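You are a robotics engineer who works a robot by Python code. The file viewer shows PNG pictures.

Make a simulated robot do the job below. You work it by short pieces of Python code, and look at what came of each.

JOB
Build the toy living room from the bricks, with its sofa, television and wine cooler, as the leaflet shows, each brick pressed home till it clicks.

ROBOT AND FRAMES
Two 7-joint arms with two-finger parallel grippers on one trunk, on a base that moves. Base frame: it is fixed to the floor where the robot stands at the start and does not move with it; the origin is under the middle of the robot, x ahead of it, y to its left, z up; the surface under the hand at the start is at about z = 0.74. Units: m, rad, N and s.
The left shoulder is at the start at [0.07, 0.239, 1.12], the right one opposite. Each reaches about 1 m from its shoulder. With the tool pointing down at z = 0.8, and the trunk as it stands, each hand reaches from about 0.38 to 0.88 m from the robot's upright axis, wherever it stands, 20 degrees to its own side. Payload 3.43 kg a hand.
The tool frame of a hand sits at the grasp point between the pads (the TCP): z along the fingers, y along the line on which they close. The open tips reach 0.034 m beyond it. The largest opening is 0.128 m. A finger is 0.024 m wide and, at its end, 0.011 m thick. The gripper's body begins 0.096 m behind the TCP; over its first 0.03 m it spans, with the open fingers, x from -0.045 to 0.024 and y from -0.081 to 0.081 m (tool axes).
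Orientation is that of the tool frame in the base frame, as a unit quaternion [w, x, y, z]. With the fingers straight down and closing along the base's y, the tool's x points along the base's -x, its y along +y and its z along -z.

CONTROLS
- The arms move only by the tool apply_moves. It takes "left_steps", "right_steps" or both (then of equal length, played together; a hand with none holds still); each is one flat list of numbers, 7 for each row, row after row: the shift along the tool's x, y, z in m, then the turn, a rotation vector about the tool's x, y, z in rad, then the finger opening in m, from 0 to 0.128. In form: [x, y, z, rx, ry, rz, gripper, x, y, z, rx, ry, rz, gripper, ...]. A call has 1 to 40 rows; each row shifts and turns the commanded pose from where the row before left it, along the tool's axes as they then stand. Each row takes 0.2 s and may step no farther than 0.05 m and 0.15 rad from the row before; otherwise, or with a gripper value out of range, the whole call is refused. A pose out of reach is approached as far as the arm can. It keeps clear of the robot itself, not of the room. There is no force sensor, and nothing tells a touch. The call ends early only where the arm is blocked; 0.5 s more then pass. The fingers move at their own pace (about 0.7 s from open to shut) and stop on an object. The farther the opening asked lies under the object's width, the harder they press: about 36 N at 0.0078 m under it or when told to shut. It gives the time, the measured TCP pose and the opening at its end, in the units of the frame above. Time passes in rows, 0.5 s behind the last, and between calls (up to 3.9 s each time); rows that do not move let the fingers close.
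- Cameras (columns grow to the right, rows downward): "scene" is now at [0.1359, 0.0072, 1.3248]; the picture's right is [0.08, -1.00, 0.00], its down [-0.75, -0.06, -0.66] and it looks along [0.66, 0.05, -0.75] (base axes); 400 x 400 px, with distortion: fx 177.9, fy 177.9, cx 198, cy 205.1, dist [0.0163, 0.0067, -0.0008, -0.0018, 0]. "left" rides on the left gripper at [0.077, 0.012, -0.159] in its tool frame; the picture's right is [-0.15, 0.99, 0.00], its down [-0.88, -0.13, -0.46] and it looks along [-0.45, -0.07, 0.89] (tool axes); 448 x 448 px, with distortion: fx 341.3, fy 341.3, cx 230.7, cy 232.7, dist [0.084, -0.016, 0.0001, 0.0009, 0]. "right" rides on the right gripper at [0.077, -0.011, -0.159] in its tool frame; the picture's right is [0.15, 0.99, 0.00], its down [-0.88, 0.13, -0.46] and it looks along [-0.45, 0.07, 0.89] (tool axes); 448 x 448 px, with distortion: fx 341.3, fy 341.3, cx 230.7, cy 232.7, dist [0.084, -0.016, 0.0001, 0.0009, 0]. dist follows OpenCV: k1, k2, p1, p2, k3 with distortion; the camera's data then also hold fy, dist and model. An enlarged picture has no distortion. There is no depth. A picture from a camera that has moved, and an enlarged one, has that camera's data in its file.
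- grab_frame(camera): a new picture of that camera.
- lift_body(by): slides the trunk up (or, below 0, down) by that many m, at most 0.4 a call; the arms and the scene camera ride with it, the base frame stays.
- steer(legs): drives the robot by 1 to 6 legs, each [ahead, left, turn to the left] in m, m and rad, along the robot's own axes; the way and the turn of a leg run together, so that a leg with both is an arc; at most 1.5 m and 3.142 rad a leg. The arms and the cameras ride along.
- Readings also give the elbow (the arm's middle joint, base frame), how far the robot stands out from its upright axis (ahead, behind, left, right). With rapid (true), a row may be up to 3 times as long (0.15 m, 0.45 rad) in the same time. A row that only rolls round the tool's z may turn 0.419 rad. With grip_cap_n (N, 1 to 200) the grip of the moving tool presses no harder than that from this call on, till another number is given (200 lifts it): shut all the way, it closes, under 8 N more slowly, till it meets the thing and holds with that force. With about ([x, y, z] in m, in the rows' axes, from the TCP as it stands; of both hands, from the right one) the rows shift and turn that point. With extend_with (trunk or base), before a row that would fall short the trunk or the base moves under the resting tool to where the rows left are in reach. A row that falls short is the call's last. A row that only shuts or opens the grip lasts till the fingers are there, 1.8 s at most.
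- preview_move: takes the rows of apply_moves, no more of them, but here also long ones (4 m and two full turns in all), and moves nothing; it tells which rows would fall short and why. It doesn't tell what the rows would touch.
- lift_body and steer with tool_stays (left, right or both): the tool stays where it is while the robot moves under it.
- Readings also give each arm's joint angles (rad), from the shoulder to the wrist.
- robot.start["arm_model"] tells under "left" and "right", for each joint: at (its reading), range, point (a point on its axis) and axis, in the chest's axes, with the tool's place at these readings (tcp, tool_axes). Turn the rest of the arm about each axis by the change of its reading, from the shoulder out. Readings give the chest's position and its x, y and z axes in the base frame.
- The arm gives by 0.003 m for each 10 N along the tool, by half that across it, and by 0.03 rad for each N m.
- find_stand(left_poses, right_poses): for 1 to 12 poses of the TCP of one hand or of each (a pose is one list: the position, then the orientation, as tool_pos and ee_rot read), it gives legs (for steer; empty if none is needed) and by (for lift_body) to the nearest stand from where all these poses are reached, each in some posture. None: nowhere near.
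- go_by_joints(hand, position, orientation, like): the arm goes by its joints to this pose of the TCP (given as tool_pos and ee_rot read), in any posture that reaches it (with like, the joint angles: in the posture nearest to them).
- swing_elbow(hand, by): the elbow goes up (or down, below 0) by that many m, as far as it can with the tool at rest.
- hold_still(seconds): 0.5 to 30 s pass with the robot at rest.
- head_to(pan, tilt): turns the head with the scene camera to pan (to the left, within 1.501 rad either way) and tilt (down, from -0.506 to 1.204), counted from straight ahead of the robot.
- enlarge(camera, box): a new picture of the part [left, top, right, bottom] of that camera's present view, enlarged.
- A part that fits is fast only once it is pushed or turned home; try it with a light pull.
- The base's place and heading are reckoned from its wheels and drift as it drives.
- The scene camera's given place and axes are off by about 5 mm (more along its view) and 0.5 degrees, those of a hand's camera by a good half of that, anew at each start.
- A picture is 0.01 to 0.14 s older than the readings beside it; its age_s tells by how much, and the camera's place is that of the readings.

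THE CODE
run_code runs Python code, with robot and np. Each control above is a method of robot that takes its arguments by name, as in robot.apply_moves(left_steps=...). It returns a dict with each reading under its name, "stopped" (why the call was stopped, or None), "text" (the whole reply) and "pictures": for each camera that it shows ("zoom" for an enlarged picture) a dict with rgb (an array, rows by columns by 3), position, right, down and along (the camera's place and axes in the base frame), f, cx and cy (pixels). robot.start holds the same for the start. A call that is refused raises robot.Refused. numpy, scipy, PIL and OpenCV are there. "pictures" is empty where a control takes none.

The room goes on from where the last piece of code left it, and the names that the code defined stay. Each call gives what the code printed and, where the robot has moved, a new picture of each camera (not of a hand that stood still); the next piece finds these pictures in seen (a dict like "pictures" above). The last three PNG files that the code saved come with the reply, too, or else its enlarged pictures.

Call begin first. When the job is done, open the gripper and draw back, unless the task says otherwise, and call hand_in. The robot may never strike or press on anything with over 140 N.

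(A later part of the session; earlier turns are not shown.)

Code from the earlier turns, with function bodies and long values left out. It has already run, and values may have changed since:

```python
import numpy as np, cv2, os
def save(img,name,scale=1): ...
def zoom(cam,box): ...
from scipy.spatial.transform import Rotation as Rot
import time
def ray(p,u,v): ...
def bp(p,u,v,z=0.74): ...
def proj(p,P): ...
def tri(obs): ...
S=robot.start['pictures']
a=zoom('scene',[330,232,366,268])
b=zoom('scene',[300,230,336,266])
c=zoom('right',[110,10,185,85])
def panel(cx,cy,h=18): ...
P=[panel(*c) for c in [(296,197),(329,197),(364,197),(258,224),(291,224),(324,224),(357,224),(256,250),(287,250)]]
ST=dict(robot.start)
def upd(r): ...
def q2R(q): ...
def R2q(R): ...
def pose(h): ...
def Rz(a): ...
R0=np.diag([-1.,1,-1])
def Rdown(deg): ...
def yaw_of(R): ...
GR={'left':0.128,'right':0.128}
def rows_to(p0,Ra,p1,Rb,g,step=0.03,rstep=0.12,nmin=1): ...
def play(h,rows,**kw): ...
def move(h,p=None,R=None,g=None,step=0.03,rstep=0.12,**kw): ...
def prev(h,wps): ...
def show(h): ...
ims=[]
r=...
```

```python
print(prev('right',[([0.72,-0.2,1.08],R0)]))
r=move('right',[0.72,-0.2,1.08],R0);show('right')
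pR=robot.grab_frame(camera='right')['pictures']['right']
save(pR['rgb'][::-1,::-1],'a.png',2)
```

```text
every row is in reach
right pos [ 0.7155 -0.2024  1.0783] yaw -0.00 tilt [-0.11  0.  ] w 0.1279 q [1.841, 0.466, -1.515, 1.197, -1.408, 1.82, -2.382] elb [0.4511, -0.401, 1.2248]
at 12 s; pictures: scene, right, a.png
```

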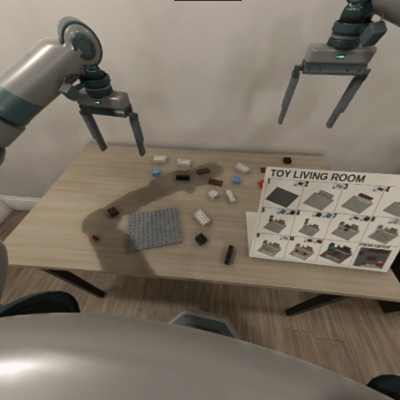

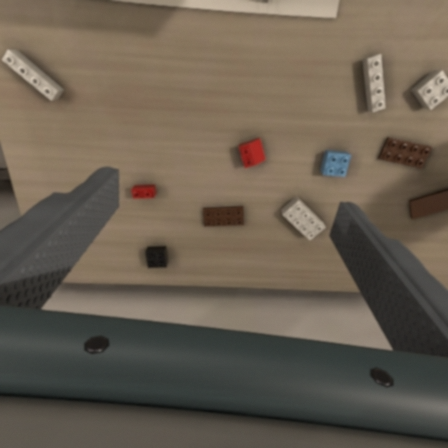

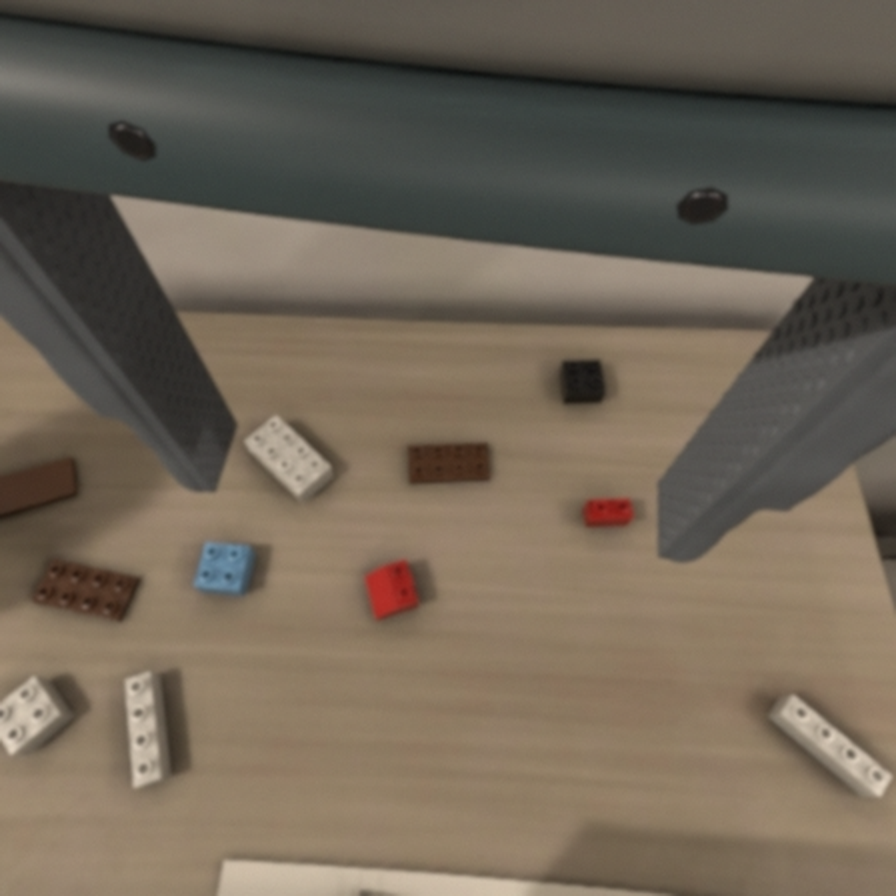

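```python
print(r['text'])
r=upd(robot.hold_still(seconds=1));show('right')
r=upd(robot.hold_still(seconds=1));show('right')
for n,(u,v) in dict(w14b=(32,75),red12=(144,191),blk22b=(157,257),brpl_b=(223,216),slope=(252,153),w24=(303,219),blue_b=(336,164),brpl_a=(405,152),w14a=(375,83),w22=(433,90),lb=(338,17)).items():
    print(n,bp(pR,u,v,0.755))
for n,(u,v) in dict(w24a=(140,172),w24b=(165,173),w24c=(222,175),w24d=(188,227),blue=(135,185),blk14a=(164,189),tile=(185,181),blk22a=(188,249),blk14b=(218,262),br22=(93,231),round=(76,261)).items():
    print(n,bp(S['scene'],u,v,0.755))
```

```text
t: 11.8
left_tool_pos: [0.5873, 0.3591, 0.9912]
left_ee_rot: [-0.001, 0.0, 1.0, -0.001]
left_gripper_width: 0.1282
left_joint angles: [1.395, 0.913, -1.0, 1.78, 1.548, -2.011, 0.831]
left_elbow: [0.3516, 0.5614, 1.0877]
right_tool_pos: [0.7155, -0.2024, 1.0783]
right_ee_rot: [-0.001, 0.0, 1.0, 0.0]
right_gripper_width: 0.1279
right_joint angles: [1.841, 0.466, -1.515, 1.197, -1.408, 1.82, -2.382]
right_elbow: [0.4511, -0.401, 1.2248]
right joints allow a turn about the tool's z of: [5.585, -0.524]
trunk travel left (down, up): [-0.6, 0.34]
robot x, y, heading: [0.0022, 0.0031, 0.001]
stands out: [0.771, 0.299, 0.648, 0.478]
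chest position: [0.0062, 0.0007, 1.1207]
chest axes: [[1.0, 0.0, -0.0045], [0.0, 1.0, -0.0007], [0.0045, 0.0007, 1.0]]
head pan, tilt: [0.199, 0.899]
right pos [ 0.7154 -0.2024  1.0784] yaw -0.00 tilt [-0.11  0.  ] w 0.1279 q [1.841, 0.466, -1.515, 1.199, -1.408, 1.822, -2.382] elb [0.4511, -0.401, 1.2248]
right pos [ 0.7154 -0.2023  1.0784] yaw -0.00 tilt [-0.11  0.  ] w 0.1279 q [1.841, 0.466, -1.515, 1.199, -1.408, 1.822, -2.382] elb [0.4511, -0.401, 1.2248]
w14b [ 0.7002 -0.4563  0.755 ]
red12 [ 0.8322 -0.3159  0.755 ]
blk22b [ 0.9443 -0.2912  0.755 ]
brpl_b [ 0.8549 -0.1941  0.755 ]
slope [ 0.7524 -0.167   0.755 ]
w24 [ 0.8416 -0.0708  0.755 ]
blue_b [ 0.7509 -0.046   0.755 ]
brpl_a [0.7218 0.042  0.755 ]
w14a [ 0.644  -0.0287  0.755 ]
w22 [0.6429 0.0454 0.755 ]
lb [ 0.5833 -0.096   0.755 ]
w24a [0.8321 0.3562 0.755 ]
w24b [0.8347 0.229  0.755 ]
w24c [ 0.842  -0.0576  0.755 ]
w24d [0.5188 0.0758 0.755 ]
blue [0.7351 0.3514 0.755 ]
blk14a [0.7194 0.2104 0.755 ]
tile [0.7825 0.121  0.755 ]
blk22a [0.4271 0.065  0.755 ]
blk14b [ 0.388  -0.0399  0.755 ]
br22 [0.4735 0.4277 0.755 ]
round [0.3565 0.4281 0.755 ]
at 14 s; pictures: scene
```

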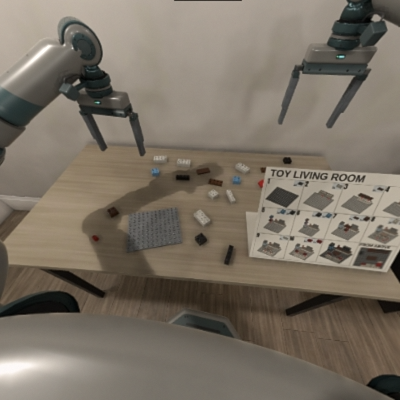

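```python
print(prev('left',[([0.5,0.3,0.92],Rdown(-30)),([0.445,0.25,0.87],Rdown(-68.5)),([0.445,0.25,0.79],Rdown(-68.5)),([0.37,0.21,0.79],Rdown(-68.5))]))
print(prev('left',[([0.5,0.3,0.92],Rdown(30)),([0.445,0.25,0.87],Rdown(111.5)),([0.445,0.25,0.79],Rdown(111.5)),([0.37,0.21,0.79],Rdown(111.5))]))
```

```text
every row is in reach
left hand would fall short: row 3, 4, 5 (row 3: joint 6, 7 at its end (1 is at the shoulder); short by 0.015 m and 0.227 rad; another posture of the arm reaches the last pose; with extend_with the robot looks for a place from which the rows are in reach)
at 14 s; pictures: scene
```

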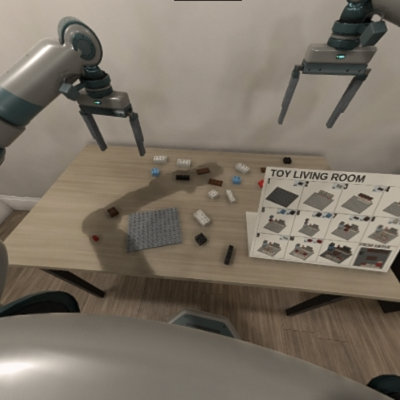

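```python
r=upd(robot.lift_body(by=0.10));show('left');show('right')
r=move('left',[0.50,0.30,0.95],Rdown(-30));show('left')
r=move('left',[0.445,0.22,0.87],Rdown(-68.5));show('left');print(r['text'])
```

```text
left pos [0.5873 0.3588 1.091 ] yaw 0.00 tilt [-0.11 -0.11] w 0.1282 q [1.393, 0.913, -0.998, 1.78, 1.546, -2.011, 0.831] elb [0.3524, 0.5629, 1.1876]
right pos [ 0.7153 -0.2022  1.1771] yaw -0.00 tilt [-0.11  0.  ] w 0.1279 q [1.854, 0.468, -1.538, 1.199, -1.393, 1.808, -2.382] elb [0.4504, -0.4052, 1.3334]
left pos [0.4979 0.3    0.9515] yaw -29.80 tilt [0.14 0.08] w 0.1282 q [1.271, 1.009, -1.279, 2.155, 1.449, -1.688, 0.595] elb [0.3157, 0.583, 1.1536]
left pos [0.4454 0.2191 0.8713] yaw -68.49 tilt [0.03 0.25] w 0.1282 q [1.168, 0.862, -1.435, 2.281, 1.255, -1.613, 0.199] elb [0.3492, 0.5417, 1.1054]
t: 20.4
left_tool_pos: [0.4454, 0.2191, 0.8713]
left_ee_rot: [-0.001, 0.563, 0.827, 0.002]
left_gripper_width: 0.1282
left_joint angles: [1.168, 0.862, -1.435, 2.281, 1.255, -1.613, 0.199]
left_elbow: [0.3492, 0.5417, 1.1054]
right_tool_pos: [0.7146, -0.2022, 1.1791]
right_ee_rot: [-0.001, 0.0, 1.0, 0.0]
right_gripper_width: 0.1279
right_joint angles: [1.852, 0.466, -1.538, 1.199, -1.393, 1.808, -2.384]
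right_elbow: [0.4495, -0.4038, 1.3357]
left joints allow a turn about the tool's z of: [3.142, -2.967]
trunk travel left (down, up): [-0.7, 0.24]
robot x, y, heading: [0.0022, 0.0031, 0.001]
stands out: [0.771, 0.299, 0.617, 0.478]
chest position: [0.0054, 0.0002, 1.2206]
chest axes: [[1.0, 0.0, -0.0044], [0.0, 1.0, -0.0004], [0.0044, 0.0004, 1.0]]
head pan, tilt: [0.199, 0.899]
at 20 s; pictures: scene, right, left
```

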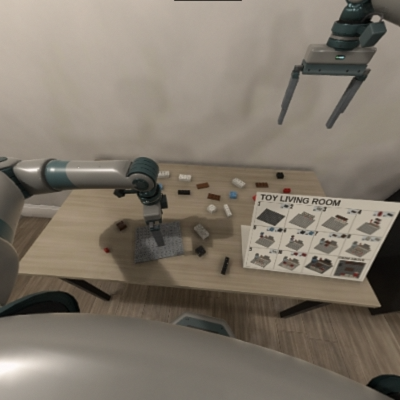

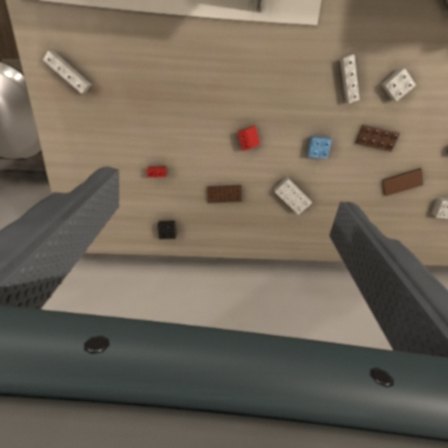

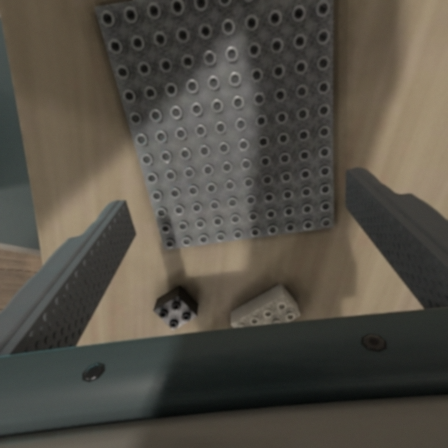

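```python
a=zoom('left',[90,0,350,260]);b=zoom('left',[190,130,280,220]);c=zoom('scene',[115,170,205,260])
save(a['rgb'],'a.png',2);save(b['rgb'],'b.png',2);save(c['rgb'],'c.png',2)
print({k:v for k,v in a.items() if k!='rgb'});print({k:v for k,v in b.items() if k!='rgb'})
```

```text
{'position': array([0.4266, 0.2943, 1.0301]), 'right': array([0.9743, 0.225 , 0.0006]), 'down': array([ 0.2003, -0.8688,  0.4528]), 'along': array([ 0.1023, -0.4411, -0.8916]), 'f': 595.2, 'cx': 242.1, 'cy': 395.0, 'age_s': 0.113}
{'position': array([0.4266, 0.2943, 1.0301]), 'right': array([0.9743, 0.225 , 0.0006]), 'down': array([ 0.2003, -0.8688,  0.4528]), 'along': array([ 0.1023, -0.4411, -0.8916]), 'f': 1701.0, 'cx': 202.7, 'cy': 509.6, 'age_s': 0.113}
at 20 s; pictures: a.png, b.png, c.png
```

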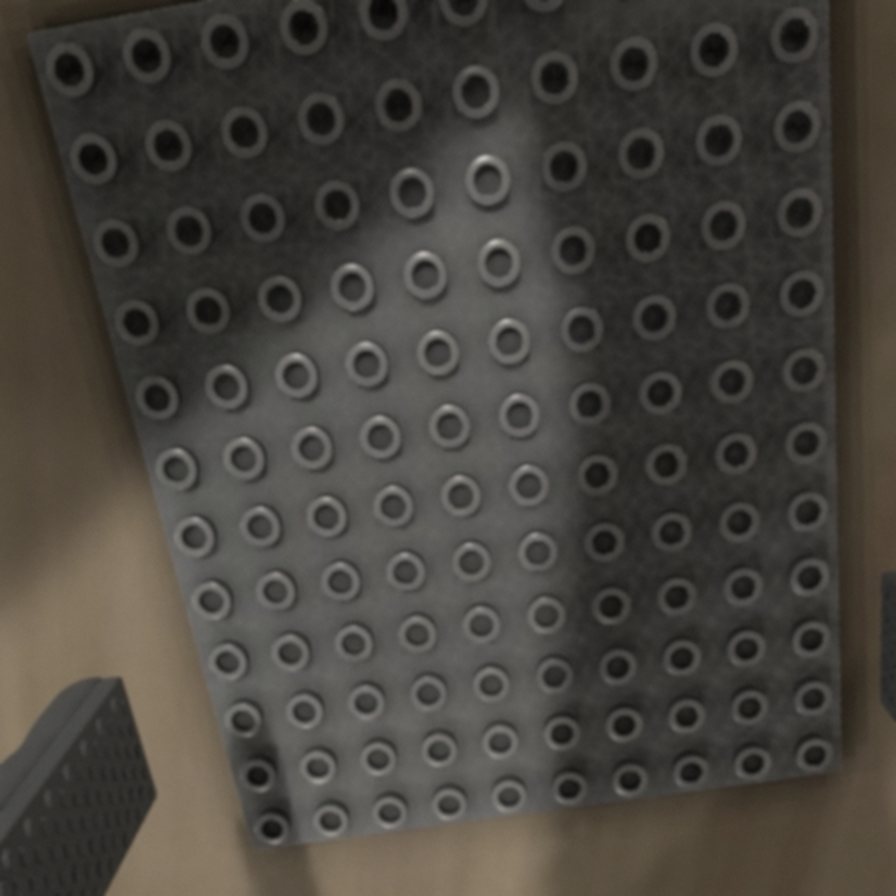

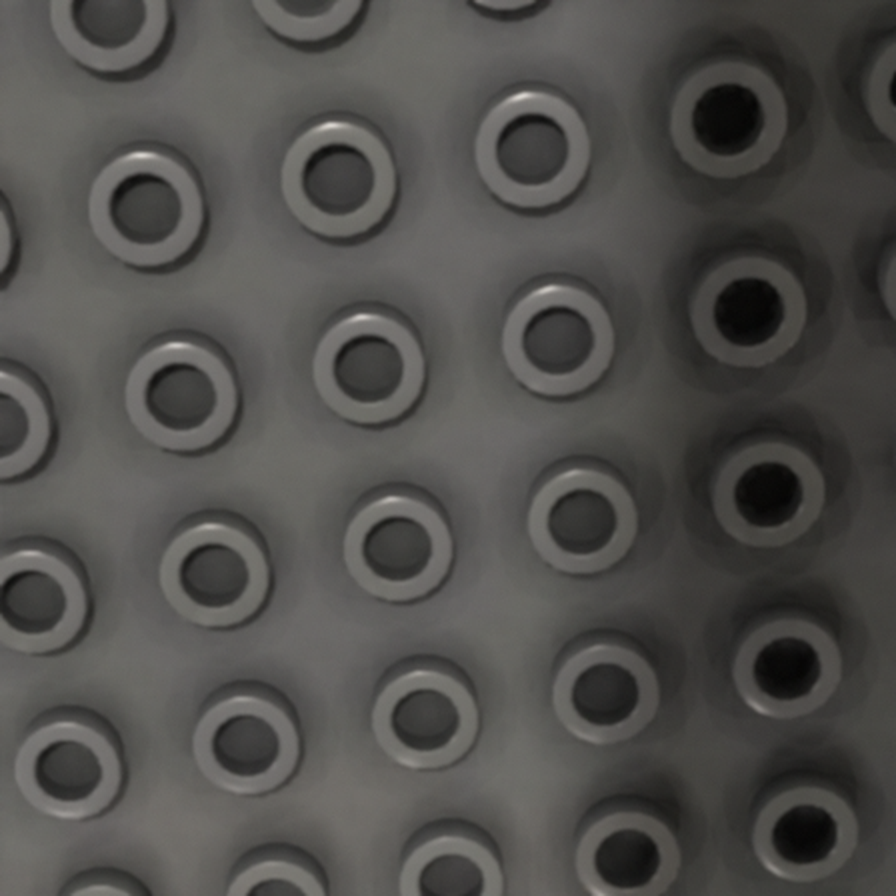

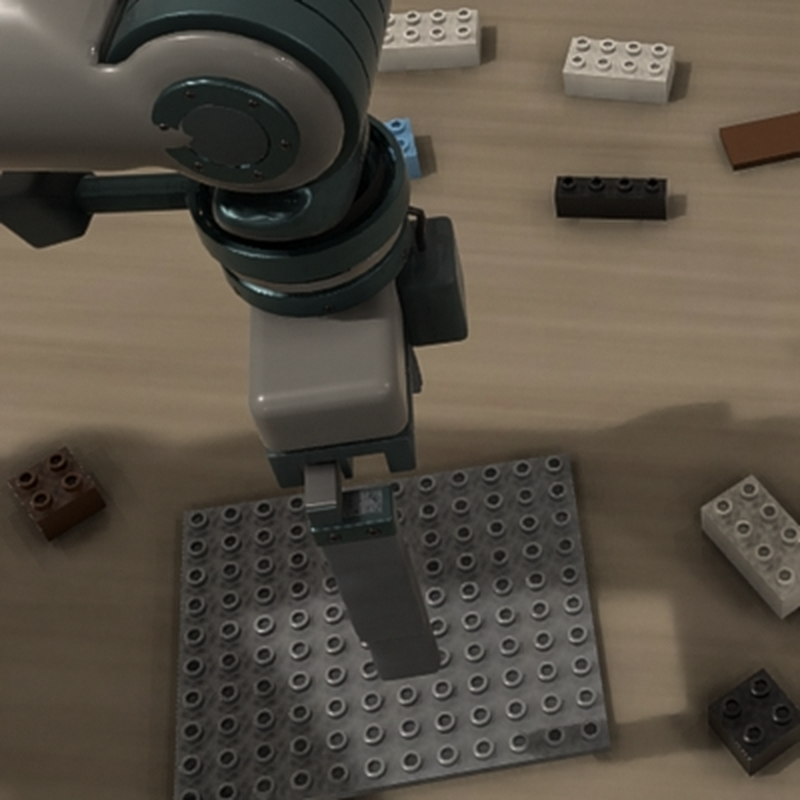

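```python
from scipy.optimize import least_squares
from scipy import ndimage as ndi
PIT=0.016
def T_(R,p):
    T=np.eye(4);T[:3,:3]=R;T[:3,3]=p;return T
def inv(T): return T_(T[:3,:3].T,-T[:3,:3].T@T[:3,3])
def tp(T,P): return np.asarray(P)@T[:3,:3].T+T[:3,3]
def v2T(v): return T_(Rot.from_rotvec(v[3:6]).as_matrix(),v[:3])
def T2v(T): return np.r_[T[:3,3],Rot.from_matrix(T[:3,:3]).as_rotvec()]
def camT(p):
    M=np.stack([p['right'],p['down'],p['along']],1);U,_,Vt=np.linalg.svd(M);return T_(U@Vt,np.array(p['position']))
def pj(t,Pc):
    Pc=np.asarray(Pc);return np.stack([t['f']*Pc[...,0]/Pc[...,2]+t['cx'],t['f']*Pc[...,1]/Pc[...,2]+t['cy']],-1)
def gray(t):
    if 'g' not in t: t['g']=t['rgb'].astype(np.float32).mean(2)
    return t['g']
RES=0.0001
def ringk(r,sig=0.00022):
    n=int((r+3*sig)/RES)+1;y,x=np.mgrid[-n:n+1,-n:n+1]*RES;d=np.hypot(x,y)+1e-9
    w=np.exp(-(d-r)**2/2/sig**2);w/=w.sum();return (w*x/d).astype(np.float32),(w*y/d).astype(np.float32)
RIN=0.0028
KX,KY=ringk(RIN)
def patch(t,Tco,c,half):
    n=int(half/RES);y,x=np.mgrid[-n:n+1,-n:n+1]*RES
    P=np.stack([x+c[0],y+c[1],0*x+c[2]],-1);uv=pj(t,tp(Tco,P)).astype(np.float32)
    H,W=t['rgb'].shape[:2]
    return cv2.remap(gray(t),uv[...,0],uv[...,1],cv2.INTER_CUBIC,borderMode=cv2.BORDER_REPLICATE),n
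def find_ring(t,Tco,c,search=0.003):
    g,n=patch(t,Tco,c,search+0.004)
    g=cv2.GaussianBlur(np.log(np.maximum(g,0)+12),(0,0),1.3)
    gx=cv2.Sobel(g,cv2.CV_32F,1,0)/8;gy=cv2.Sobel(g,cv2.CV_32F,0,1)/8
    m=np.hypot(gx,gy);s=np.percentile(m,75)+1e-4;w=1/(m+s)
    sc=cv2.filter2D(gx*w,-1,KX)+cv2.filter2D(gy*w,-1,KY)
    k=int(search/RES);sub=sc[n-k:n+k+1,n-k:n+k+1];iy,ix=np.unravel_index(sub.argmax(),sub.shape);iy+=n-k;ix+=n-k
    def sp(a,b,c): 
        d=a-2*b+c;return 0 if d>=0 else float(np.clip(0.5*(a-c)/d,-1,1))
    dx=ix-n+sp(*sc[iy,ix-1:ix+2]);dy=iy-n+sp(*sc[iy-1:iy+2,ix])
    return np.array([c[0]+dx*RES,c[1]+dy*RES,c[2]]),float(sc[iy,ix])
def measure(tiles,Tco,pts,search=0.003,thr=0.3):
    out=[]
    for k,c in enumerate(pts):
        Pc=tp(Tco,c)
        if Pc[2]<0.02: continue
        best=None
        for t in tiles:
            uv=pj(t,Pc);H,W=t['rgb'].shape[:2];mg=min(uv[0],uv[1],W-1-uv[0],H-1-uv[1])/t['f']*Pc[2]
            if mg>0.0036 and (best is None or (t['f']//100,mg)>best[0]): best=((t['f']//100,mg),t)
        if best is None: continue
        q,s=find_ring(best[1],Tco,c,search)
        if s>thr:
            Q=tp(Tco,q);out.append((k,Q[:2]/Q[2],s))
    return out
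def fit_pose(ms,pts,Tco,mask=(1,1,1,1,1,1),fs=0.00012):
    idx=[m[0] for m in ms];xy=np.array([m[1] for m in ms]);P=np.asarray(pts)[idx];mask=np.array(mask,bool)
    def TT(v):
        w=np.zeros(6);w[mask]=v;return Tco@v2T(w)
    def f(v):
        Q=tp(TT(v),P);return ((Q[:,:2]/Q[:,2:]-xy)*Q[:,2:]).ravel()
    s=least_squares(f,np.zeros(mask.sum()),loss='soft_l1',f_scale=fs*3,x_scale=0.001)
    s=least_squares(f,s.x,loss='cauchy',f_scale=fs,x_scale=0.001)
    return TT(s.x),np.linalg.norm(f(s.x).reshape(-1,2),axis=1)
# plate frame: origin plate centre at stud-top height, x=i, y=j
def cell(i,j): return np.array([(i-5.5)*PIT,(j-4.5)*PIT,0.])
GRID=np.array([cell(i,j) for i in range(12) for j in range(10)])
a_corners={(0,0):(271,829),(0,9):(814,755)}
uv=np.array([(70,70),(271,829),(814,755),(795,127-91)])/2.-0.25
P=np.array([cell(0,0),cell(11,0),cell(11,9),cell(1,9)])
ok,rv,tv=cv2.solvePnP(P,uv,np.array([[a['f'],0,a['cx']],[0,a['f'],a['cy']],[0,0,1]]),None,flags=cv2.SOLVEPNP_IPPE)
Tcp=v2T(np.r_[tv.ravel(),rv.ravel()]);print(pj(a,tp(Tcp,P))-uv);print(camT(a)@Tcp)
t0=time.time()
def tiles_of(cam,box,size=110,ov=16):
    nx=max(1,int(np.ceil((box[2]-box[0]-ov)/(size-ov))));ny=max(1,int(np.ceil((box[3]-box[1]-ov)/(size-ov))))
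    xs=np.linspace(box[0],box[2]-size,nx) if nx>1 else [(box[0]+box[2]-size)/2]
    ys=np.linspace(box[1],box[3]-size,ny) if ny>1 else [(box[1]+box[3]-size)/2]
    W=400 if cam=='scene' else 448
    return [zoom(cam,[np.clip(x,0,W-size),np.clip(y,0,W-size),np.clip(x,0,W-size)+size,np.clip(y,0,W-size)+size]) for y in ys for x in xs]
tl=tiles_of('left',[90,0,350,260]);print(len(tl),time.time()-t0)
ms=measure(tl,Tcp,GRID);T1,res=fit_pose(ms,GRID,Tcp);print(len(ms),np.percentile(res,[50,90,100])*1e3,np.percentile([m[2] for m in ms],[0,10,50,100]));print(camT(a)@T1,time.time()-t0)
ims=[patch(b,T1,cell(i,j),0.007)[0] for i,j in [(7,4),(7,5),(8,4),(8,6)]]
g=np.hstack(ims);save(np.clip(g*1.8,0,255),'a.png',2)
for im in ims:
    y,x=np.mgrid[-70:71,-70:71];n=im.shape[0]//2;y,x=np.mgrid[-n:n+1,-n:n+1];d=np.hypot(x,y).round().astype(int);print([int(im[d==k].mean()) for k in range(20,56,2)])
```

```text
[[-0.4391 -0.5677]
 [ 0.3764  0.2607]
 [-0.2792 -0.3251]
 [ 0.3005  0.645 ]]
[[ 0.3668  0.9302  0.0142  0.4405]
 [-0.9302  0.3669 -0.0044  0.2405]
 [-0.0093 -0.0115  0.9999  0.7514]
 [ 0.      0.      0.      1.    ]]
9 5.573918342590332
114 [0.0293 0.0544 0.1009] [0.6672 0.6815 0.7412 0.7949]
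[[ 0.3687  0.9295  0.0013  0.4403]
 [-0.9295  0.3687 -0.0015  0.2406]
 [-0.0018 -0.0007  1.      0.7514]
 [ 0.      0.      0.      1.    ]] 6.759577989578247
[56, 50, 45, 45, 61, 90, 109, 112, 112, 112, 113, 117, 115, 98, 76, 68, 70, 74]
[55, 49, 44, 43, 57, 86, 104, 108, 107, 108, 109, 112, 110, 93, 72, 64, 66, 69]
[56, 52, 48, 47, 61, 90, 109, 112, 112, 112, 113, 115, 113, 98, 79, 72, 74, 77]
[13, 16, 18, 23, 36, 57, 69, 69, 69, 69, 69, 70, 68, 62, 51, 44, 41, 40]
at 20 s; pictures: a.png
```

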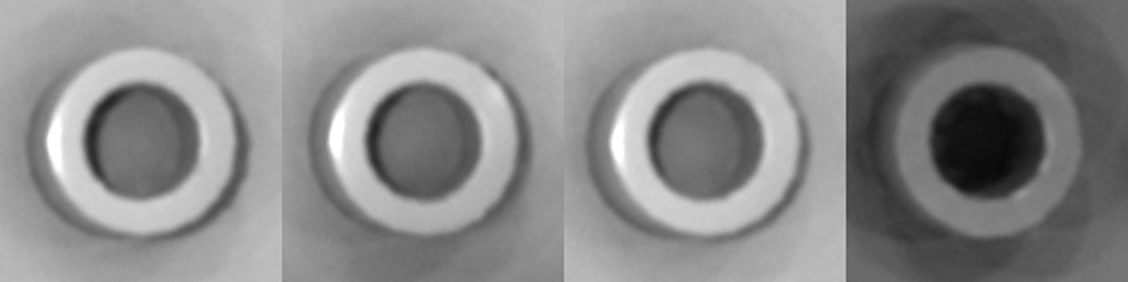

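```python
RIN=0.0029;KX,KY=ringk(RIN)
TP=camT(a)@T1   # plate in base
def cap(cam,Tbo,pts,size=130,margin=14):
    p=robot.grab_frame(camera=cam)['pictures'][cam]
    uv=proj(p,tp(Tbo,pts));W=p['rgb'].shape[0];lim=W if cam=='scene' else 340
    box=[max(0,uv[:,0].min()-margin),max(0,uv[:,1].min()-margin),min(W,uv[:,0].max()+margin),min(lim,uv[:,1].max()+margin)]
    return p,tiles_of(cam,box,size)
def see_plate(cam,pts=GRID,size=150,search=0.005):
    p,tl=cap(cam,TP,pts,size);Tc=camT(p);T=inv(Tc)@TP
    ms=measure(tl,T,pts,search,0.5);T,res=fit_pose(ms,pts,T,fs=0.0003)
    ms=measure(tl,T,pts,0.0012,0.5);T,res=fit_pose(ms,pts,T)
    return dict(Tc=Tc,Tcp=T,ms=ms,res=res,tool=pose(cam) if cam!='scene' else None,q=ST.get(cam+'_joint angles'),chest=(ST['chest position'],ST['chest axes']))
CAL=[]
def calpose(p,R,h='left'):
    p0=pose(h)[0]
    move(h,p,R);upd(robot.hold_still(seconds=0.5))
    d=see_plate(h);d['target']=(np.array(p),R);CAL.append(d)
    v=T2v(inv(TP)@d['Tc']@d['Tcp'])
    print('err',((pose(h)[0]-p)*1e3).round(1),np.degrees(Rot.from_matrix(pose(h)[1]@R.T).as_rotvec()).round(2),'n',len(d['ms']),'res %.3f'%(np.median(d['res'])*1e3),'plate',(v[:3]*1e3).round(2),np.degrees(v[3:]).round(2))
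def Rt(yaw,rx=0,ry=0): return Rdown(yaw)@Rot.from_rotvec(np.radians([rx,ry,0])).as_matrix()
for p,R in [([0.445,0.22,0.87],Rt(-68.5)),([0.445,0.22,0.84],Rt(-68.5)),([0.48,0.26,0.84],Rt(-68.5)),([0.41,0.2,0.84],Rt(-68.5)),([0.46,0.23,0.86],Rt(-25)),([0.47,0.25,0.86],Rt(21.5)),([0.47,0.25,0.84],Rt(21.5,0,-12)),([0.45,0.24,0.86],Rt(-20,12,0)),([0.45,0.24,0.86],Rt(-68,-12,0)),([0.45,0.22,0.86],Rt(-68,0,14)),([0.43,0.22,0.86],Rt(-110)),([0.43,0.24,0.85],Rt(-158.5)),([0.445,0.22,0.87],Rt(-68.5))]:
    calpose(p,R)
```

```text
err [-0.4  0.7 -2.4] [-0.22 -0.12  0.01] n 114 res 0.031 plate [-0.88  0.9   0.52] [ 0.05  0.   -0.  ]
err [0.8 1.5 1.9] [ 0.07  0.51 -0.06] n 113 res 0.028 plate [ 0.03  1.6  -0.24] [ 0.07 -0.02  0.06]
err [-0.6 -1.  -1.5] [-0.19 -0.28 -0.06] n 110 res 0.035 plate [ 0.2   1.79 -0.02] [0.09 0.   0.06]
err [ 1.4 -0.2  0.9] [ 0.19 -0.13 -0.06] n 97 res 0.023 plate [-0.57  1.87  0.12] [ 0.16  0.06 -0.01]
err [-1.2  0.8  0.3] [-0.2   0.16 -0.41] n 112 res 0.026 plate [-2.83  1.25  1.62] [-0.05  0.07 -0.01]
err [ 0.5 -0.8 -0.4] [-0.16  0.2   0.29] n 107 res 0.029 plate [-4.06 -1.37 -0.25] [-0.16 -0.02  0.05]
err [-0.2 -0.6 -0.5] [ 0.16 -0.01  0.19] n 98 res 0.032 plate [-5.33 -0.43 -0.63] [-0.2   0.15  0.12]
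err [-0.2  2.   0.2] [ 0.06 -0.26 -0.02] n 114 res 0.032 plate [-4.17  1.62 -0.93] [-0.07 -0.07 -0.  ]
err [ 1.  -0.8  0.5] [-0.1   0.16 -0.28] n 115 res 0.031 plate [-1.57  1.16 -0.02] [0.02 0.14 0.13]
err [-0.8 -1.3  0.6] [0.31 0.04 0.26] n 120 res 0.025 plate [0.06 2.08 0.04] [0.02 0.09 0.06]
err [ 0.4  2.7 -0.9] [-0.41 -0.01  0.05] n 113 res 0.033 plate [ 2.17 -0.33 -0.25] [ 0.18 -0.    0.02]
err [-1.2 -1.   1.1] [ 0.45  0.09 -0.41] n 117 res 0.031 plate [ 1.51 -2.1  -0.33] [ 0.27 -0.12  0.11]
err [ 2.1 -0.7  0.1] [-0.16 -0.03  0.26] n 114 res 0.025 plate [-0.73  2.31  0.57] [ 0.16  0.05 -0.02]
at 49 s; pictures: scene, 171_zoom.png, 172_zoom.png, 173_zoom.png
```

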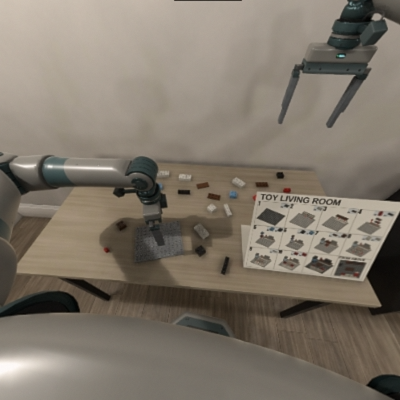

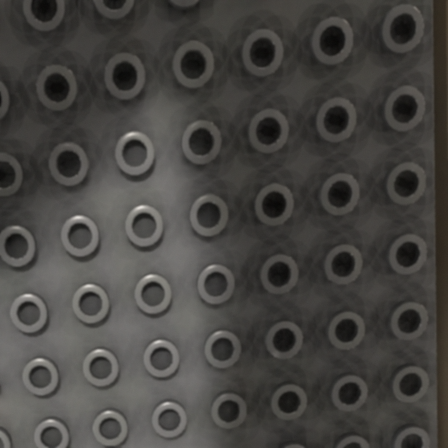

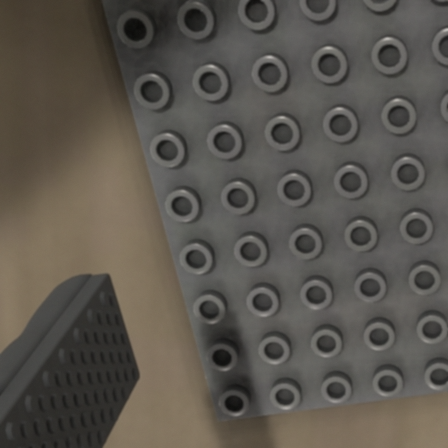

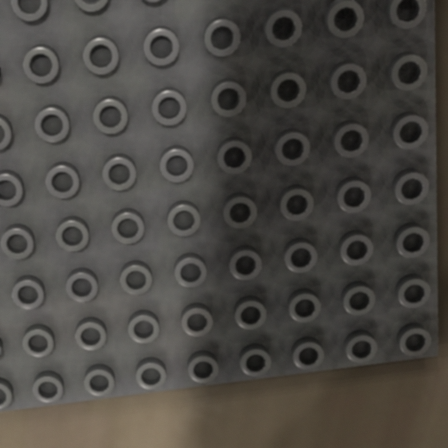

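```python
def mount_nom(C):
    L=np.array([T2v(inv(T_(d['tool'][1],d['tool'][0]))@d['Tc']) for d in C]);print('nom sd',L.std(0));return v2T(L.mean(0))
NOM={'left':mount_nom(CAL)};print(NOM['left'])
def solve_he(C,h,TP0):
    def f(v):
        X=NOM[h]@v2T(v[:6]);Tp=TP0@v2T(v[6:12]);o=[]
        for d in C:
            tool_r=d['Tc']@inv(NOM[h]);Tcp=d['Tcp'].copy()
            tool_v=Tp@inv(Tcp)@inv(X)
            e=T2v(inv(tool_r)@tool_v);o.append(np.r_[e[:3]/0.0005,e[3:]/0.001])
        return np.ravel(o)
    s=least_squares(f,np.zeros(12),x_scale=0.001);r=s.fun.reshape(-1,6)
    print('mount err mm/deg',s.x[:3]*1e3,np.degrees(s.x[3:6]));print('sd',np.sqrt(np.diag(np.linalg.inv(s.jac.T@s.jac)))*1e3)
    print('rms mm',r[:,:3].std(0)*.5,'deg',np.degrees(r[:,3:].std(0)*.001))
    return NOM[h]@v2T(s.x[:6]),TP0@v2T(s.x[6:])
X={};X['left'],TP=solve_he(CAL,'left',TP);print(X['left']);print(TP)
NOM['scene']=np.eye(4);X['scene']=np.eye(4)
def camTrue(cam,p): return camT(p)@inv(NOM[cam])@X[cam]
def see_plate(cam,pts=GRID,size=150,search=0.004):
    p,tl=cap(cam,TP,pts,size);Tc=camT(p);T=inv(camTrue(cam,p))@TP
    ms=measure(tl,T,pts,search,0.5);T,res=fit_pose(ms,pts,T,fs=0.0003)
    ms=measure(tl,T,pts,0.0012,0.5);T,res=fit_pose(ms,pts,T)
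    return dict(Tc=Tc,Tcp=T,ms=ms,res=res,tool=pose(cam) if cam!='scene' else None,vis=TP@inv(T)@inv(X[cam]),rd=Tc@inv(NOM[cam]))
def step(h,d=(0,0,0),r=(0,0,0),n=1,g=None,pad=0,**kw):
    if g is not None: GR[h]=g
    return play(h,[list(np.array(d)/n)+list(np.array(r)/n)+[GR[h]]]*n+[[0]*6+[GR[h]]]*pad,**kw)
d0=see_plate('left',size=200);cum=np.zeros(6)
for dd in [(0,0,0,0,0,0),(0,0,0,0,0,0),(1,0,0,0,0,0),(1,0,0,0,0,0),(-1,0,0,0,0,0),(0,1,0,0,0,0),(0,-.5,0,0,0,0),(0,0,5,0,0,0),(0,0,5,0,0,0),(0,0,10,0,0,0),(0,0,0,0,0,10),(0,0,0,5,0,0),(0,0,0,0,5,0),(0,0,-5,0,0,0)]:
    dd=np.array(dd)*1e-3;step('left',dd[:3],dd[3:],pad=2);cum+=dd
    d=see_plate('left',size=200)
    print((cum*1e3).round(1),'vis-cmd',((T2v(inv(d0['vis'])@d['vis'])-cum)*1e3).round(2),'rd-vis',(T2v(inv(d['vis'])@d['rd'])*1e3).round(2))
```

```text
nom sd [0.0013 0.001  0.0008 0.0014 0.0014 0.0016]
[[-0.1461 -0.8804 -0.4512  0.0776]
 [ 0.9893 -0.1301 -0.0663  0.0122]
 [-0.0003 -0.456   0.89   -0.1594]
 [ 0.      0.      0.      1.    ]]
mount err mm/deg [-3.6126 -2.2202  1.7605] [-0.1831  0.1501 -0.3895]
sd [0.2504 0.5788 1.0593 0.4017 1.1002 2.0125 0.2041 0.2087 1.1882 0.3953 0.4071 2.2565]
rms mm [0.5593 0.4388 0.6277] deg [0.0609 0.0413 0.0412]
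[[-0.1389 -0.8799 -0.4544  0.0793]
 [ 0.9903 -0.1232 -0.0641  0.0088]
 [ 0.0005 -0.4589  0.8885 -0.1568]
 [ 0.      0.      0.      1.    ]]
[[ 0.3761  0.9266  0.0003  0.4383]
 [-0.9266  0.3761  0.0003  0.2413]
 [ 0.0002 -0.0004  1.      0.749 ]
 [ 0.      0.      0.      1.    ]]
[0. 0. 0. 0. 0. 0.] vis-cmd [-0.05  0.13 -0.08 -0.09  0.2   0.04] rd-vis [ 0.09  0.33 -0.37 -1.23  0.74  1.06]
[0. 0. 0. 0. 0. 0.] vis-cmd [-0.06  0.1  -0.06 -0.12  0.04  0.13] rd-vis [ 0.09  0.35 -0.39 -1.17  0.86  1.08]
[1. 0. 0. 0. 0. 0.] vis-cmd [ 0.07  0.24 -0.18 -0.77 -0.52 -0.05] rd-vis [-0.41 -0.24 -0.12 -0.1   2.24  0.25]
[2. 0. 0. 0. 0. 0.] vis-cmd [-0.84  0.24 -0.09 -0.46  0.21  0.11] rd-vis [-0.47 -0.26 -0.19 -0.28  1.77  0.15]
[1. 0. 0. 0. 0. 0.] vis-cmd [-0.41  0.17 -0.17  0.2   0.54  0.43] rd-vis [-0.57 -0.3  -0.39  0.99  0.61  1.39]
[1. 1. 0. 0. 0. 0.] vis-cmd [-0.72 -0.82 -0.22  0.01  0.22  0.19] rd-vis [-0.37 -0.32 -0.45  1.06  0.83  1.51]
[1.  0.5 0.  0.  0.  0. ] vis-cmd [-0.63 -0.37 -0.24 -0.32 -0.22  0.16] rd-vis [-0.37 -0.23 -0.43  1.42  1.28  1.46]
[1.  0.5 5.  0.  0.  0. ] vis-cmd [-0.43 -0.02 -1.2   0.37  0.16 -0.14] rd-vis [-0.32 -1.14  1.25 -0.58  0.92  0.36]
[ 1.   0.5 10.   0.   0.   0. ] vis-cmd [ 0.23 -0.04 -1.16  0.41 -0.06 -0.27] rd-vis [-0.99 -1.52  1.19  0.61 -0.2   1.15]
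[ 1.   0.5 20.   0.   0.   0. ] vis-cmd [ 0.18 -0.05 -1.14  0.25  0.38  0.3 ] rd-vis [ 0.87 -0.43  0.2   0.71  1.1   1.43]
[ 1.   0.5 20.   0.   0.  10. ] vis-cmd [ 0.38 -0.16 -0.65  1.11  0.25 -1.26] rd-vis [-0.5   0.05 -0.03  1.75 -0.3  -0.03]
[ 1.   0.5 20.   5.   0.  10. ] vis-cmd [ 0.38 -0.07 -0.75 -3.86  0.47 -0.93] rd-vis [-0.51 -0.01 -0.03  1.62 -0.55 -0.65]
[ 1.   0.5 20.   5.   5.  10. ] vis-cmd [ 0.37 -0.1  -0.73 -3.8  -4.61 -0.9 ] rd-vis [-0.5   0.02 -0.05  1.57 -0.46 -0.68]
[ 1.   0.5 15.   5.   5.  10. ] vis-cmd [ 0.   -0.23 -0.05 -3.65 -4.34 -1.38] rd-vis [-0.68 -0.41 -0.08  1.07 -0.11  0.31]
at 59 s; pictures: scene, left, 261_zoom.png, 262_zoom.png, 263_zoom.png
```

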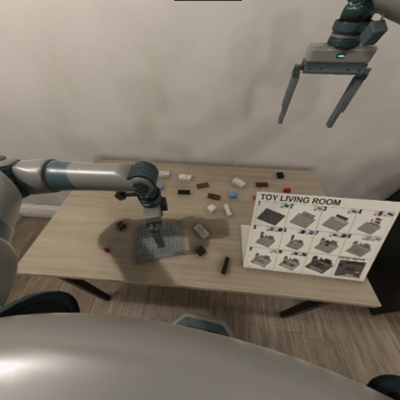

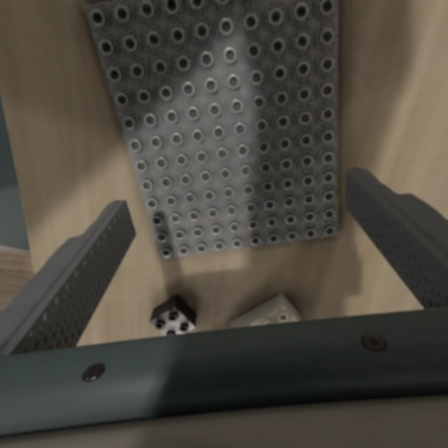

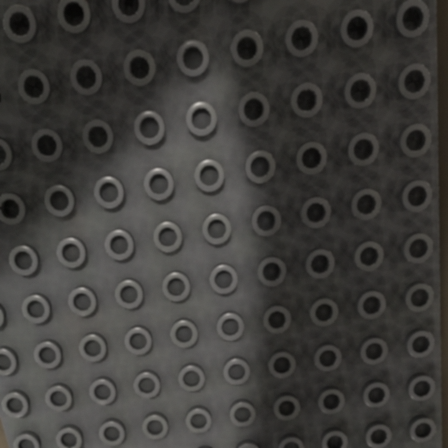

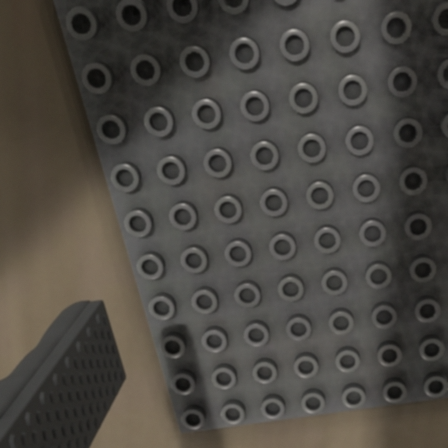

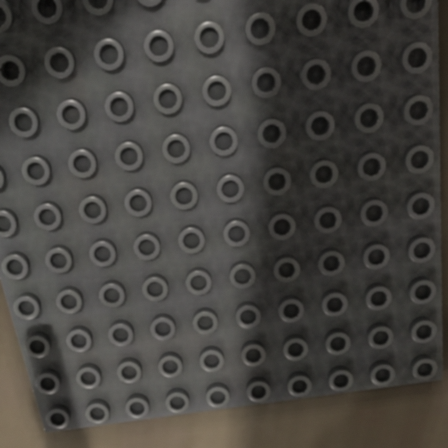

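```python
ims=[];FT={}
for g in [0.07,0.032,0.016,0.0]:
    step('left',g=g,pad=3);print(g,ST['left_gripper_width'])
    z=zoom('left',[165,125,315,275]);FT[g]=z
    im=z['rgb'].copy();w=ST['left_gripper_width']
    for sy in(-1,1):
        for sx in(-1,1):
            uv=pj(z,tp(inv(X['left']),np.array([sx*0.012,sy*w/2,0.034])));cv2.circle(im,tuple(int(round(x)) for x in uv),2,(255,0,0),-1)
    ims.append(im)
save(np.vstack([np.hstack(ims[:2]),np.hstack(ims[2:])]),'a.png',1.5)
save(zoom('scene',[125,190,191,256])['rgb'],'b.png',2)
```

```text
0.07 0.0698
0.032 0.0319
0.016 0.0157
0.0 0.0
at 64 s; pictures: scene, left, a.png, b.png
```

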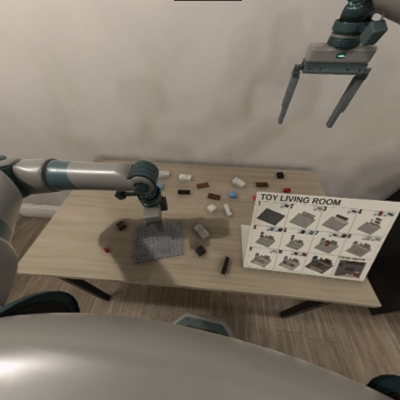

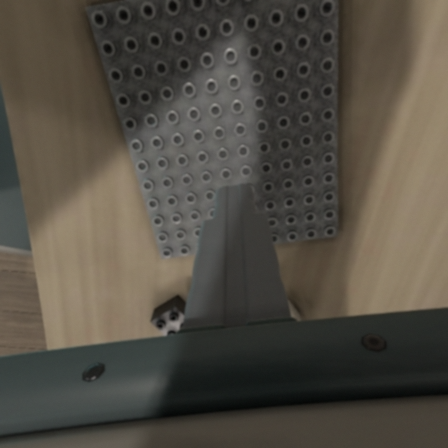

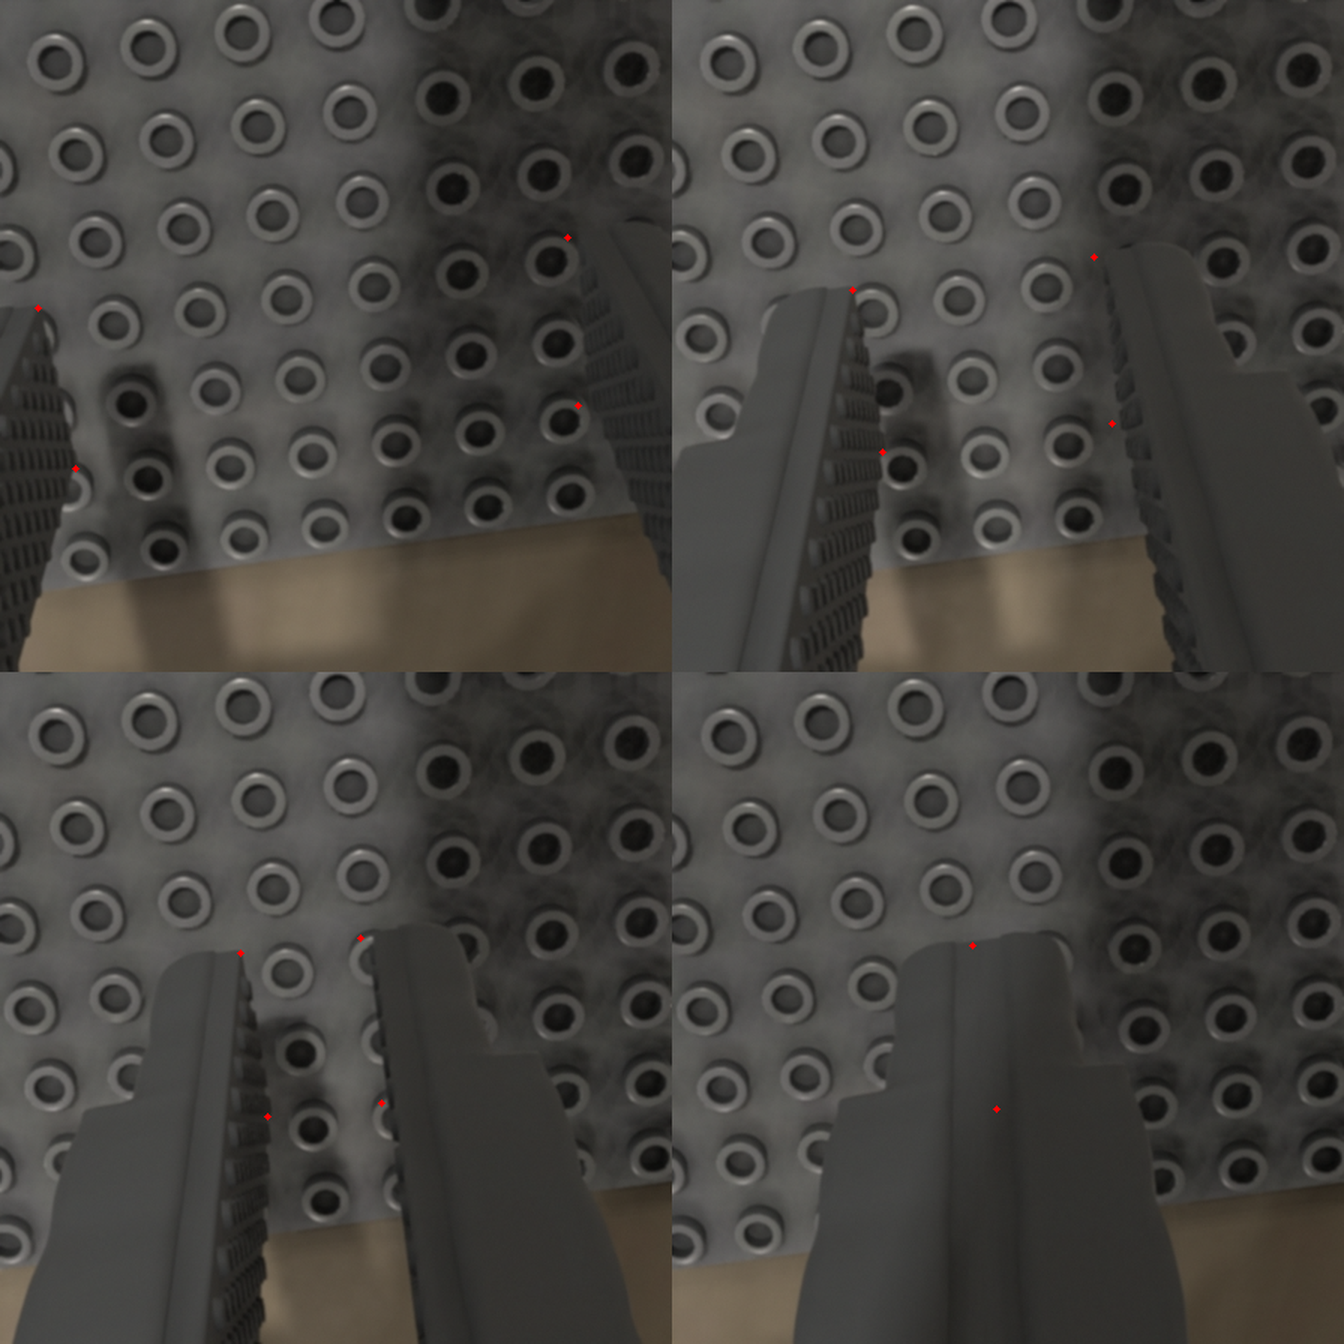

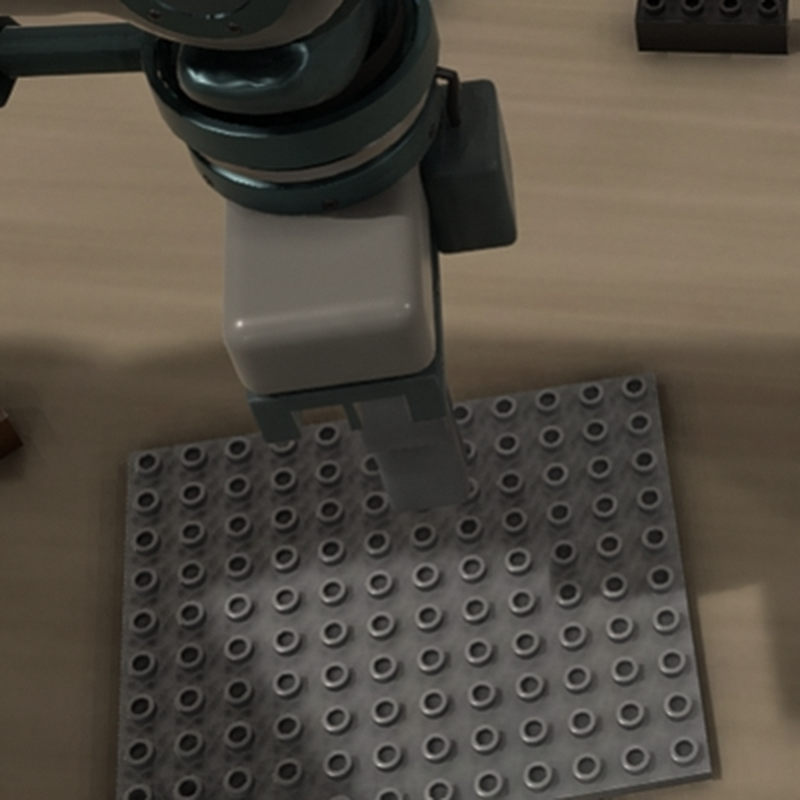

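```python
Rl=Rt(-140,0,-35)
print(Rl[:,2], (Rl@X['left'][:3,2]))
print(prev('left',[([0.5,0.3,0.95],Rt(-100)),([0.5,0.33,0.97],Rl)]))
```

```text
[-0.4394 -0.3687 -0.8192] [-0.7167 -0.5177 -0.4672]
every row is in reach
at 64 s; pictures: scene
```

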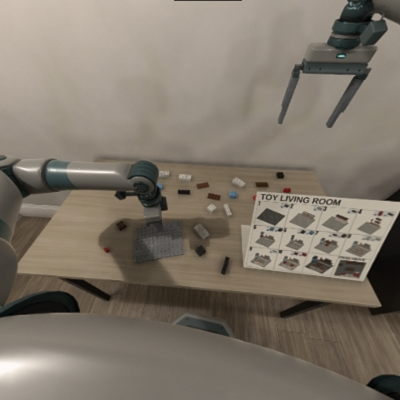

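```python
move('left',[0.5,0.3,0.95],Rt(-100),g=0.128);r=move('left',[0.5,0.33,0.97],Rl);show('left')
pa=robot.grab_frame(camera='left')['pictures']['left']
r=move('left',[0.38,0.42,0.95],Rt(-125,0,-35));show('left')
pb=robot.grab_frame(camera='left')['pictures']['left']
save(np.hstack([pa['rgb'][::-1,::-1],pb['rgb'][::-1,::-1]]),'a.png',2)
```

```text
left pos [0.4969 0.3304 0.9703] yaw -139.89 tilt [-25.01 -21.12] w 0.1282 q [1.319, 1.042, -1.34, 1.707, 2.044, -1.719, -1.742] elb [0.3115, 0.5926, 1.1607]
left pos [0.3834 0.4198 0.9506] yaw -125.20 tilt [-18.88 -26.78] w 0.1282 q [1.169, 1.454, -1.318, 1.957, 2.075, -1.536, -1.73] elb [0.1495, 0.6611, 1.1926]
at 70 s; pictures: scene, left, a.png
```

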